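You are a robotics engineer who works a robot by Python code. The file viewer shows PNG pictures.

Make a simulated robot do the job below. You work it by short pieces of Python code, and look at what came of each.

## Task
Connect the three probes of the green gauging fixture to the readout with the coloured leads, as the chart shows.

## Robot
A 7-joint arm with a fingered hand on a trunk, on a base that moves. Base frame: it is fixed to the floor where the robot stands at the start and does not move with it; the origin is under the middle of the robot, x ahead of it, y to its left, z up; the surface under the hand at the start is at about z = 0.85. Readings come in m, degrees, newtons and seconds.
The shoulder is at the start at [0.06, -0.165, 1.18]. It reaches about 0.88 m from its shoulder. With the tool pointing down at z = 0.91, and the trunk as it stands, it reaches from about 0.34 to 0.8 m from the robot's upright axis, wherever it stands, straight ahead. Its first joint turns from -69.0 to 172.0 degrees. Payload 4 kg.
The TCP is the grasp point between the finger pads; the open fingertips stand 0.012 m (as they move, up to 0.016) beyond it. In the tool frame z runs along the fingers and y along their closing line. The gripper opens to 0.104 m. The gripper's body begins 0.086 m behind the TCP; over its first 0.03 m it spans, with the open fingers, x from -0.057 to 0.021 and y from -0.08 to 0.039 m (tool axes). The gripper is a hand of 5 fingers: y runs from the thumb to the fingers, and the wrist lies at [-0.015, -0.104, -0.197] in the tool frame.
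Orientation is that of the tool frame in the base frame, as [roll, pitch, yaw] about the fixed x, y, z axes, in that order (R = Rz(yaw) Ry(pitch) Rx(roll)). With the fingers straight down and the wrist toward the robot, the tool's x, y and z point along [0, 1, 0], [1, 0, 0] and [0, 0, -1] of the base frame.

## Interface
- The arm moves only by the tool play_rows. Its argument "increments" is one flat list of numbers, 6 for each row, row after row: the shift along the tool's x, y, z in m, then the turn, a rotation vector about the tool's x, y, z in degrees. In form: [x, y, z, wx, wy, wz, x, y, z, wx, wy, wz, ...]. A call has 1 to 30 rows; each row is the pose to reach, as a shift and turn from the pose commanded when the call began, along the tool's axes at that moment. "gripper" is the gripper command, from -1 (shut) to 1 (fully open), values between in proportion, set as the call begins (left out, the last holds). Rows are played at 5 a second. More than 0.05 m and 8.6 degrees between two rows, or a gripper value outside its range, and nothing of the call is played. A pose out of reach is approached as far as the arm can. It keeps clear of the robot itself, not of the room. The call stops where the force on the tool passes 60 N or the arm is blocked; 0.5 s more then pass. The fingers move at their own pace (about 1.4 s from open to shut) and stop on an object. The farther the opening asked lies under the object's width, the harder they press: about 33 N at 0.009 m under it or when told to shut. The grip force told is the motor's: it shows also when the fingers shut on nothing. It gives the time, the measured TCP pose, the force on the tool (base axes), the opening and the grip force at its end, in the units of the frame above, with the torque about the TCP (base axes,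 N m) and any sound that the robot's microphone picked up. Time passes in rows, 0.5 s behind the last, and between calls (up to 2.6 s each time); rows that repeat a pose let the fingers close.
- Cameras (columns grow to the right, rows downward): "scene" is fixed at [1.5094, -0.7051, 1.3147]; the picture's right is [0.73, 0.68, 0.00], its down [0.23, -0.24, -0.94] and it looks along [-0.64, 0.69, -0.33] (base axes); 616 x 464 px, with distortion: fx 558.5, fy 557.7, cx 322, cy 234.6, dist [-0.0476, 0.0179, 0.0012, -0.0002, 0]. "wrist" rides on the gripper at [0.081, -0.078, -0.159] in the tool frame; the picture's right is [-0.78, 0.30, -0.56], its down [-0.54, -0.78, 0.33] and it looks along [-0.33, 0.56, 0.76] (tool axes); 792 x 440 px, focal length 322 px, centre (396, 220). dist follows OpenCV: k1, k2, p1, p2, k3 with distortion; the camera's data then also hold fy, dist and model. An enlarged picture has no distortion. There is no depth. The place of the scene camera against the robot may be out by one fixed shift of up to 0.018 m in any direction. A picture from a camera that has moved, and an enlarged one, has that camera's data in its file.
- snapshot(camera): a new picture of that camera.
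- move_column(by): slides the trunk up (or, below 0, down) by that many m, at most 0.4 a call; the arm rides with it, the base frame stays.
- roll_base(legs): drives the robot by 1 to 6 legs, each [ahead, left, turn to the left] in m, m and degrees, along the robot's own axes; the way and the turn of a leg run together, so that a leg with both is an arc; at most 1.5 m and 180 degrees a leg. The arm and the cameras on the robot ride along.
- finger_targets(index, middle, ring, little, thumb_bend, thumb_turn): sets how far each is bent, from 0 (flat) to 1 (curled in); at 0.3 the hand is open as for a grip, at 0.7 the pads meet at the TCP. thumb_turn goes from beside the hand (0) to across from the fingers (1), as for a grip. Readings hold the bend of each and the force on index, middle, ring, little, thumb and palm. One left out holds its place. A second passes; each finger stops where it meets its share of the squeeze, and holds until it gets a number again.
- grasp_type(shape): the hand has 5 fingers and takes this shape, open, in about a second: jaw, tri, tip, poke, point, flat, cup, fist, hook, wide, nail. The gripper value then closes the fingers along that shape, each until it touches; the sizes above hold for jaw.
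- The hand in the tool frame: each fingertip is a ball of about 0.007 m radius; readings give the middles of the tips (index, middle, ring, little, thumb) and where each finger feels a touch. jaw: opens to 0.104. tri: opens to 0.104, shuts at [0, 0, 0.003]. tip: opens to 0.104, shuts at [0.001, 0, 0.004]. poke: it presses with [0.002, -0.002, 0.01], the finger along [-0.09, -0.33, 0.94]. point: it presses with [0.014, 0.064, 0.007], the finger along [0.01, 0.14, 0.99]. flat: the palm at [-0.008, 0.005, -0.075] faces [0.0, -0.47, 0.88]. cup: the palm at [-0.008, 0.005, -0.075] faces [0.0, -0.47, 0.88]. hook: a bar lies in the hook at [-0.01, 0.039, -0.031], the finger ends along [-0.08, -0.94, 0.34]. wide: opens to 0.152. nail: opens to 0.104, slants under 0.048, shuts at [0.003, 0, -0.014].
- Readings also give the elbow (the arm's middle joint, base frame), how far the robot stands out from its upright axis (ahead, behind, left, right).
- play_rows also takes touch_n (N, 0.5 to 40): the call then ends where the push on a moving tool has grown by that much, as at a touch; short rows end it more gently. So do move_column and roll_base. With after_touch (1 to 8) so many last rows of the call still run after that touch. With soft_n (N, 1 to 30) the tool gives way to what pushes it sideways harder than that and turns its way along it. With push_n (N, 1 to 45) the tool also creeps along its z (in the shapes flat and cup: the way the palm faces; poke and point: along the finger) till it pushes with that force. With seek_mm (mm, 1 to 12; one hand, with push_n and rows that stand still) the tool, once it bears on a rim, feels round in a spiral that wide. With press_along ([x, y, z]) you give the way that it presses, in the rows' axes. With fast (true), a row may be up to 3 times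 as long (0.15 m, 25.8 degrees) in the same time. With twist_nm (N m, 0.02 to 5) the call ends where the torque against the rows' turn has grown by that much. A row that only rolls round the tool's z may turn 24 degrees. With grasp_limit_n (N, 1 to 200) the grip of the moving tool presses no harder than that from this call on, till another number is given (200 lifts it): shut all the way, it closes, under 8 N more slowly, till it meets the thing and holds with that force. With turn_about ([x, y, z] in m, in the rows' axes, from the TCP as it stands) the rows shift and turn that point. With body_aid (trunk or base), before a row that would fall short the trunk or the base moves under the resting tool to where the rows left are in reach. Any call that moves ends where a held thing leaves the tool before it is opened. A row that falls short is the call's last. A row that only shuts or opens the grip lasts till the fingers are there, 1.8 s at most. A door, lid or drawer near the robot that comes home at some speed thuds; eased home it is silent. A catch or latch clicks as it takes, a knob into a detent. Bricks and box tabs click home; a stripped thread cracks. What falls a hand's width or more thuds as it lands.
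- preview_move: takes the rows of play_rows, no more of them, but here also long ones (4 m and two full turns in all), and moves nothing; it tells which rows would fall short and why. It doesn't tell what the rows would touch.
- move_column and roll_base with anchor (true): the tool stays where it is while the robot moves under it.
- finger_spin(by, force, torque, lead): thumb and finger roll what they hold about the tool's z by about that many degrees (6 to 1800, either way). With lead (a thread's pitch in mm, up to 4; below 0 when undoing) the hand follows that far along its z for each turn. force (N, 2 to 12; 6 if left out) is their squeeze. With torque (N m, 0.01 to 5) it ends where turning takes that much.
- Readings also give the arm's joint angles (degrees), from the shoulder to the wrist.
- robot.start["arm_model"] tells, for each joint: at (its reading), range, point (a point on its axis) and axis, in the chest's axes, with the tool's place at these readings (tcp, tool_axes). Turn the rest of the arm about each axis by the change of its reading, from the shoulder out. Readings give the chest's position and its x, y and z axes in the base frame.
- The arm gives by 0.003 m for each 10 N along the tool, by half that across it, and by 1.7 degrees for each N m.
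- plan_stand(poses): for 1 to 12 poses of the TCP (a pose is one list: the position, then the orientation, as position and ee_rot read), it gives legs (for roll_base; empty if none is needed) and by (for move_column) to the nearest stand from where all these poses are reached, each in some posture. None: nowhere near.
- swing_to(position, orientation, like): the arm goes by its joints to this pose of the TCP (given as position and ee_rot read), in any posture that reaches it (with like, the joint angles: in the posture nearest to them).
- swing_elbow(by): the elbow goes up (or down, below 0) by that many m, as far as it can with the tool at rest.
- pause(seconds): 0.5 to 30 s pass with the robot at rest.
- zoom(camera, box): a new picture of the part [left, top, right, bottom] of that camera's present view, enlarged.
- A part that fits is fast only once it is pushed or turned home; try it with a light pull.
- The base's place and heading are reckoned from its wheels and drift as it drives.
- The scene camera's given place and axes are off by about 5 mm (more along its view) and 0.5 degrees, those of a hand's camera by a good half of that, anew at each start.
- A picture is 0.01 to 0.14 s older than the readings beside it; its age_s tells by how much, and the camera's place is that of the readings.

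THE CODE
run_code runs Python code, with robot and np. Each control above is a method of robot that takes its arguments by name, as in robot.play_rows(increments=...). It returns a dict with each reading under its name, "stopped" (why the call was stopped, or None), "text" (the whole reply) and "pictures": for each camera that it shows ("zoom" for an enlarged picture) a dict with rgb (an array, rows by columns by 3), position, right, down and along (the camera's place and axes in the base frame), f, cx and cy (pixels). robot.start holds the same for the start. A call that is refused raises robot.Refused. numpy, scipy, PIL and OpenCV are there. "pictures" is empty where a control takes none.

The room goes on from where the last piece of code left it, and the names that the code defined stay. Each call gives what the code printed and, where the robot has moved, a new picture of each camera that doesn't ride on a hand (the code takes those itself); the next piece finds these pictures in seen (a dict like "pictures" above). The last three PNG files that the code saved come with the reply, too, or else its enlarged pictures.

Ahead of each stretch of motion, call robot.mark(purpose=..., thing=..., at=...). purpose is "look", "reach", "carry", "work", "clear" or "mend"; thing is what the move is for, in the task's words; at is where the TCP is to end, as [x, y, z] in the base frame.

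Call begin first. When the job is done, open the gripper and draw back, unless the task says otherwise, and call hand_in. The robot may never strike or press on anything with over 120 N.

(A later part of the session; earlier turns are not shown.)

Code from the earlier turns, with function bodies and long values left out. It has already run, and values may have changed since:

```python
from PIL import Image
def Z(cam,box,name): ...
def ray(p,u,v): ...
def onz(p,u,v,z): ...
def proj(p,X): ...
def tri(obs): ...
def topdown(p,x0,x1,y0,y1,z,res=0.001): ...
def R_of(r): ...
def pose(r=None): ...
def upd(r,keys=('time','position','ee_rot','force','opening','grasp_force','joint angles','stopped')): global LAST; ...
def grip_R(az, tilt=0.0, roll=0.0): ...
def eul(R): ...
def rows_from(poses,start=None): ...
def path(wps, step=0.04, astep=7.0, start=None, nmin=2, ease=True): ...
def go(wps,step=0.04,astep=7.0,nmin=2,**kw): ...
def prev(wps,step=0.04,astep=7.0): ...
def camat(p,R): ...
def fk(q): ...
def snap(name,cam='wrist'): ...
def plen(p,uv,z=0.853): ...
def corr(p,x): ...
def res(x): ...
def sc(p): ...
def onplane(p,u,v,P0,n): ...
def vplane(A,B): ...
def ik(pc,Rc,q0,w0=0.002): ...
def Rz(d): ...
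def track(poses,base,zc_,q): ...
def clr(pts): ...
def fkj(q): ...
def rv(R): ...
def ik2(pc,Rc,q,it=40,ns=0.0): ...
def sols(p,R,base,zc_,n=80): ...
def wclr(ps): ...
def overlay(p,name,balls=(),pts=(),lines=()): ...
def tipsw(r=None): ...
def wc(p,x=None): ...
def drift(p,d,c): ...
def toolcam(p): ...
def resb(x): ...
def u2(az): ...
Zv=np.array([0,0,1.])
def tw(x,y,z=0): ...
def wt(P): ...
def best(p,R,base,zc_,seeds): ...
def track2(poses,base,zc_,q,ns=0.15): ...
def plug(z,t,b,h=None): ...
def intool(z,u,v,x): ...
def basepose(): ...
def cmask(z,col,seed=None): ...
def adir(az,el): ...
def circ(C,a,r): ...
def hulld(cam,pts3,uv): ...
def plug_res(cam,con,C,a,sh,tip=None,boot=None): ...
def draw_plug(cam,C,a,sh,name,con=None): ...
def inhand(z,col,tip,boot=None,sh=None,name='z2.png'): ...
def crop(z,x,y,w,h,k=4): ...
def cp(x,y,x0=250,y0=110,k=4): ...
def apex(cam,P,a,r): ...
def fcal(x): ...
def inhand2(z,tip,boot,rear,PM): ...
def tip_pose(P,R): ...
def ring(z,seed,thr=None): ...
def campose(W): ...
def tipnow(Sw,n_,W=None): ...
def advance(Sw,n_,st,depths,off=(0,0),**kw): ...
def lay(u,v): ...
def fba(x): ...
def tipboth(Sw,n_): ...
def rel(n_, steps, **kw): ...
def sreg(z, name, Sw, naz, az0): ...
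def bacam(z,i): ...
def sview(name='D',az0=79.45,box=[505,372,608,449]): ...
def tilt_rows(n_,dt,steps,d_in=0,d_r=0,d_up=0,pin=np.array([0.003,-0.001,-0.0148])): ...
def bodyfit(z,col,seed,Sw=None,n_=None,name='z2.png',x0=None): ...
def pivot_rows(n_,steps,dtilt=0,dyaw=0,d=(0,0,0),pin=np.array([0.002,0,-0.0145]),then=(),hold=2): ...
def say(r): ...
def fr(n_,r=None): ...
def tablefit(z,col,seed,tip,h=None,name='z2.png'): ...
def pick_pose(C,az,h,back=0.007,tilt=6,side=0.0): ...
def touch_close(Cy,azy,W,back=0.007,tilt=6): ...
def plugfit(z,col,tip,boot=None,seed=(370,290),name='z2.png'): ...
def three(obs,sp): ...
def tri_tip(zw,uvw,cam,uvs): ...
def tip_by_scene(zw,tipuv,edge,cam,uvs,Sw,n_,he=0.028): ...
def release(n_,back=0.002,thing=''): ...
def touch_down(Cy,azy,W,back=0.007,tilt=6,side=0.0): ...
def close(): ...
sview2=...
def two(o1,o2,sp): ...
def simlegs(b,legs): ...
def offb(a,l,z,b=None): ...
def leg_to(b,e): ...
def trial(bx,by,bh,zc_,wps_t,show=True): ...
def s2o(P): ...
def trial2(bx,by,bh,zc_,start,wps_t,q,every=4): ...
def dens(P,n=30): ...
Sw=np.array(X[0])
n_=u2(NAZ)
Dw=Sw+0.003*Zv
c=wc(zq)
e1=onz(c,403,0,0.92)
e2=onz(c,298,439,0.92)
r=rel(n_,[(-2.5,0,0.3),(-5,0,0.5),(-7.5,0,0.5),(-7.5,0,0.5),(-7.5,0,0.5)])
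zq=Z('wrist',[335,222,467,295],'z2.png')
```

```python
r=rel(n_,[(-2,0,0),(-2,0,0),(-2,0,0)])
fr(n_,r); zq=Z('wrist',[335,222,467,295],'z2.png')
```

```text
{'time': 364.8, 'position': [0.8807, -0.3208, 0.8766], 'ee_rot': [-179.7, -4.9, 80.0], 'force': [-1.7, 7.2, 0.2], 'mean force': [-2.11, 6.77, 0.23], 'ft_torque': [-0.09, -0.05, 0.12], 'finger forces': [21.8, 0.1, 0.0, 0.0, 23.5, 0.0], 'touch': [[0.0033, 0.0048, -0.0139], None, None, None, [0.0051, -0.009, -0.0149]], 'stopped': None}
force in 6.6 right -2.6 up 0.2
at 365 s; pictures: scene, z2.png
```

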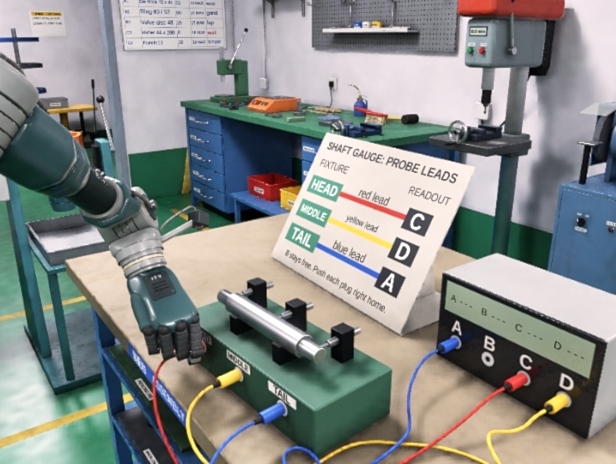

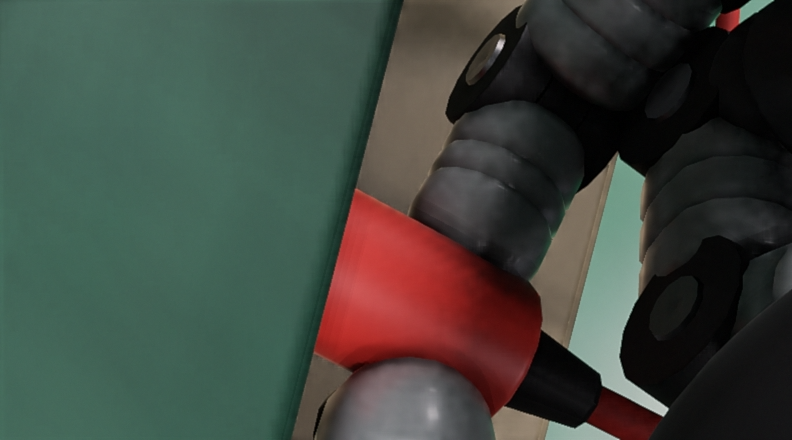

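```python
r=release(n_,0.004,'red lead plug in socket HEAD')
wps=[(tw(0.54,0.02,0.98),grip_R(88,8)),(tw(0.53,-0.005,1.08),grip_R(98,10))]
r=prev(wps,0.035)
if 'every row' in r['text']:
    robot.mark(purpose='clear',thing='fixture and leads',at=[float(v) for v in wps[-1][0]])
    r=go(wps,0.03,gripper=1); say(r)
    W=snap('w.png'); za=Z('scene',[180,325,320,430],'z1.png'); zb=Z('scene',[430,305,600,433],'z2.png')
```

```text
{'time': 366.3, 'position': [0.8804, -0.3292, 0.9039], 'ee_rot': [-179.9, -5.2, 79.6], 'force': [-0.2, -0.5, 0.0], 'opening': 0.0291, 'grasp_force': 0.0, 'finger forces': [0.0, 0.0, 0.1, 0.0, 0.0, 0.1], 'fingertips': [[0.0024, 0.0214, -0.0138], [-0.0078, -0.003, -0.0475], [-0.0248, -0.0074, -0.0571], [-0.036, -0.0082, -0.0639], [0.0017, -0.0216, -0.0152]], 'touch': None, 'stopped': None}
8 every row is in reach
fingertips at the last pose, as now bent (base frame): [[0.874, -0.368, 1.094], [0.852, -0.387, 1.126], [0.851, -0.406, 1.132], [0.852, -0.418, 1.137], [0.832, -0.375, 1.095]]
{'time': 369.2, 'position': [0.8534, -0.3687, 1.0795], 'ee_rot': [179.9, -9.5, 98.2], 'force': [0.5, 0.2, 0.2], 'opening': 0.095, 'grasp_force': 0.2, 'joint angles': [89.6, 102.5, -95.9, 144.3, 47.5, -94.6, 117.5], 'stopped': None}
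at 370 s; pictures: scene, w.png, z1.png, z2.png
```

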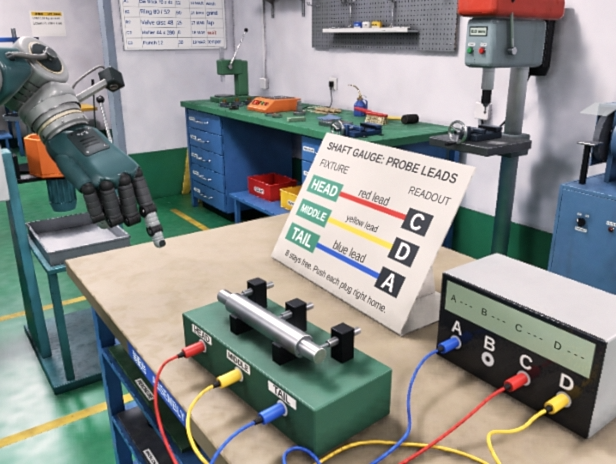

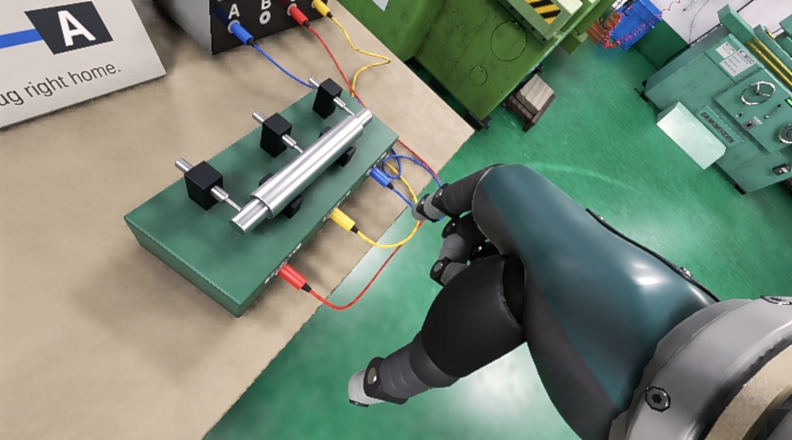

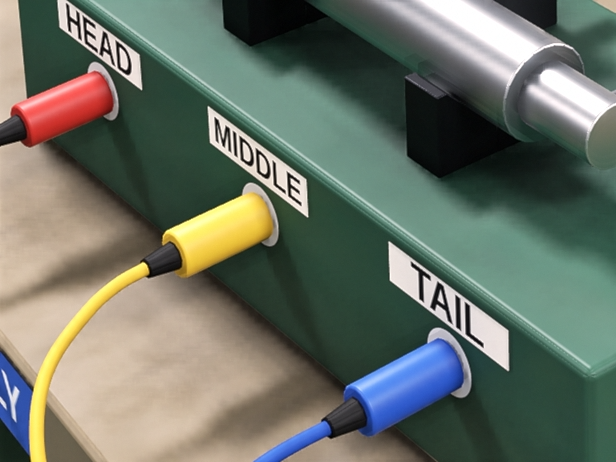

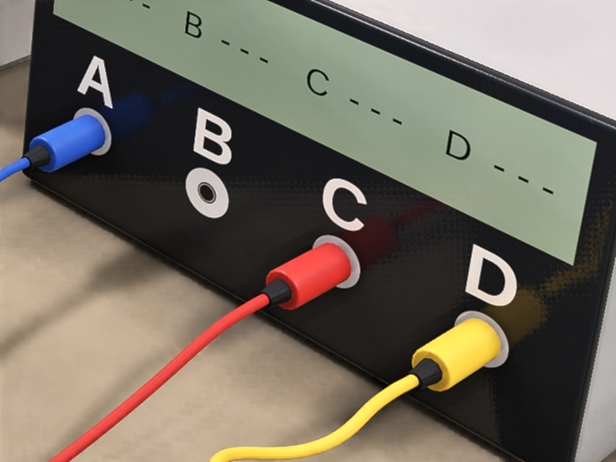

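```python
zq=Z('wrist',[235,155,469,295],'z1.png')
S=robot.snapshot(camera='scene')['pictures']['scene']; S_0=robot.start['pictures']['scene']
Image.fromarray(np.hstack([S_0['rgb'],((S_0['rgb'].astype(float)+S['rgb'])/2).astype('uint8')])).save('z2.png')
zc=Z('scene',[265,125,485,345],'z3.png')
```

```text
at 373 s; pictures: z1.png, z2.png, z3.png
```

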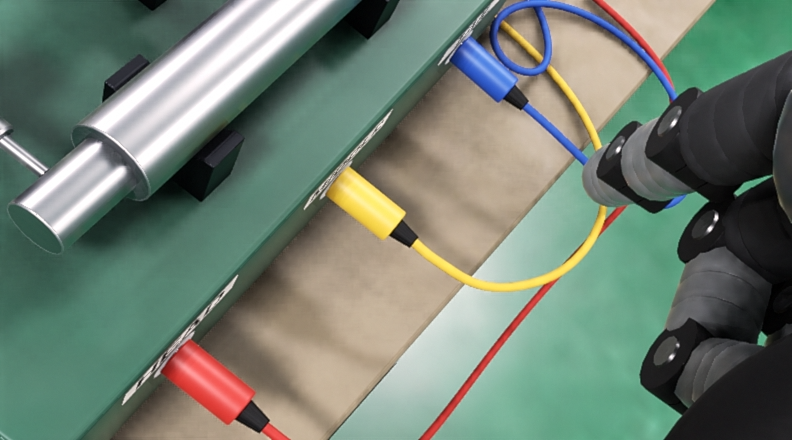

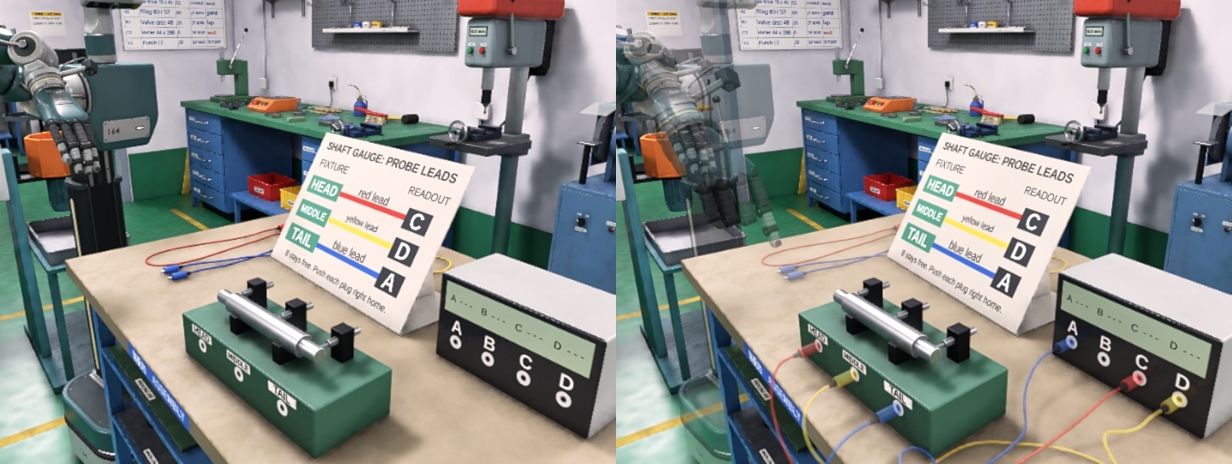

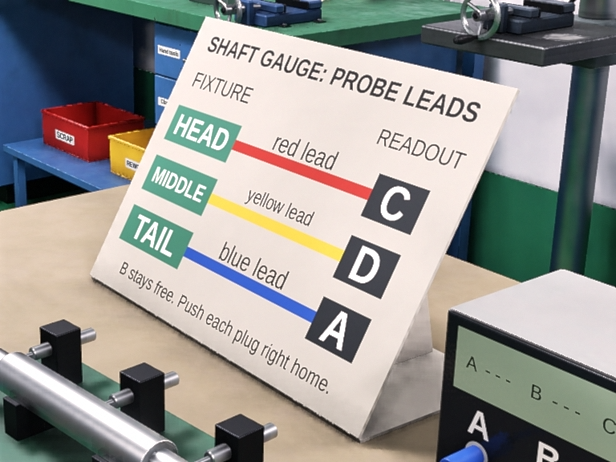

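Request:
hand_in()

```text
Handed in.
```

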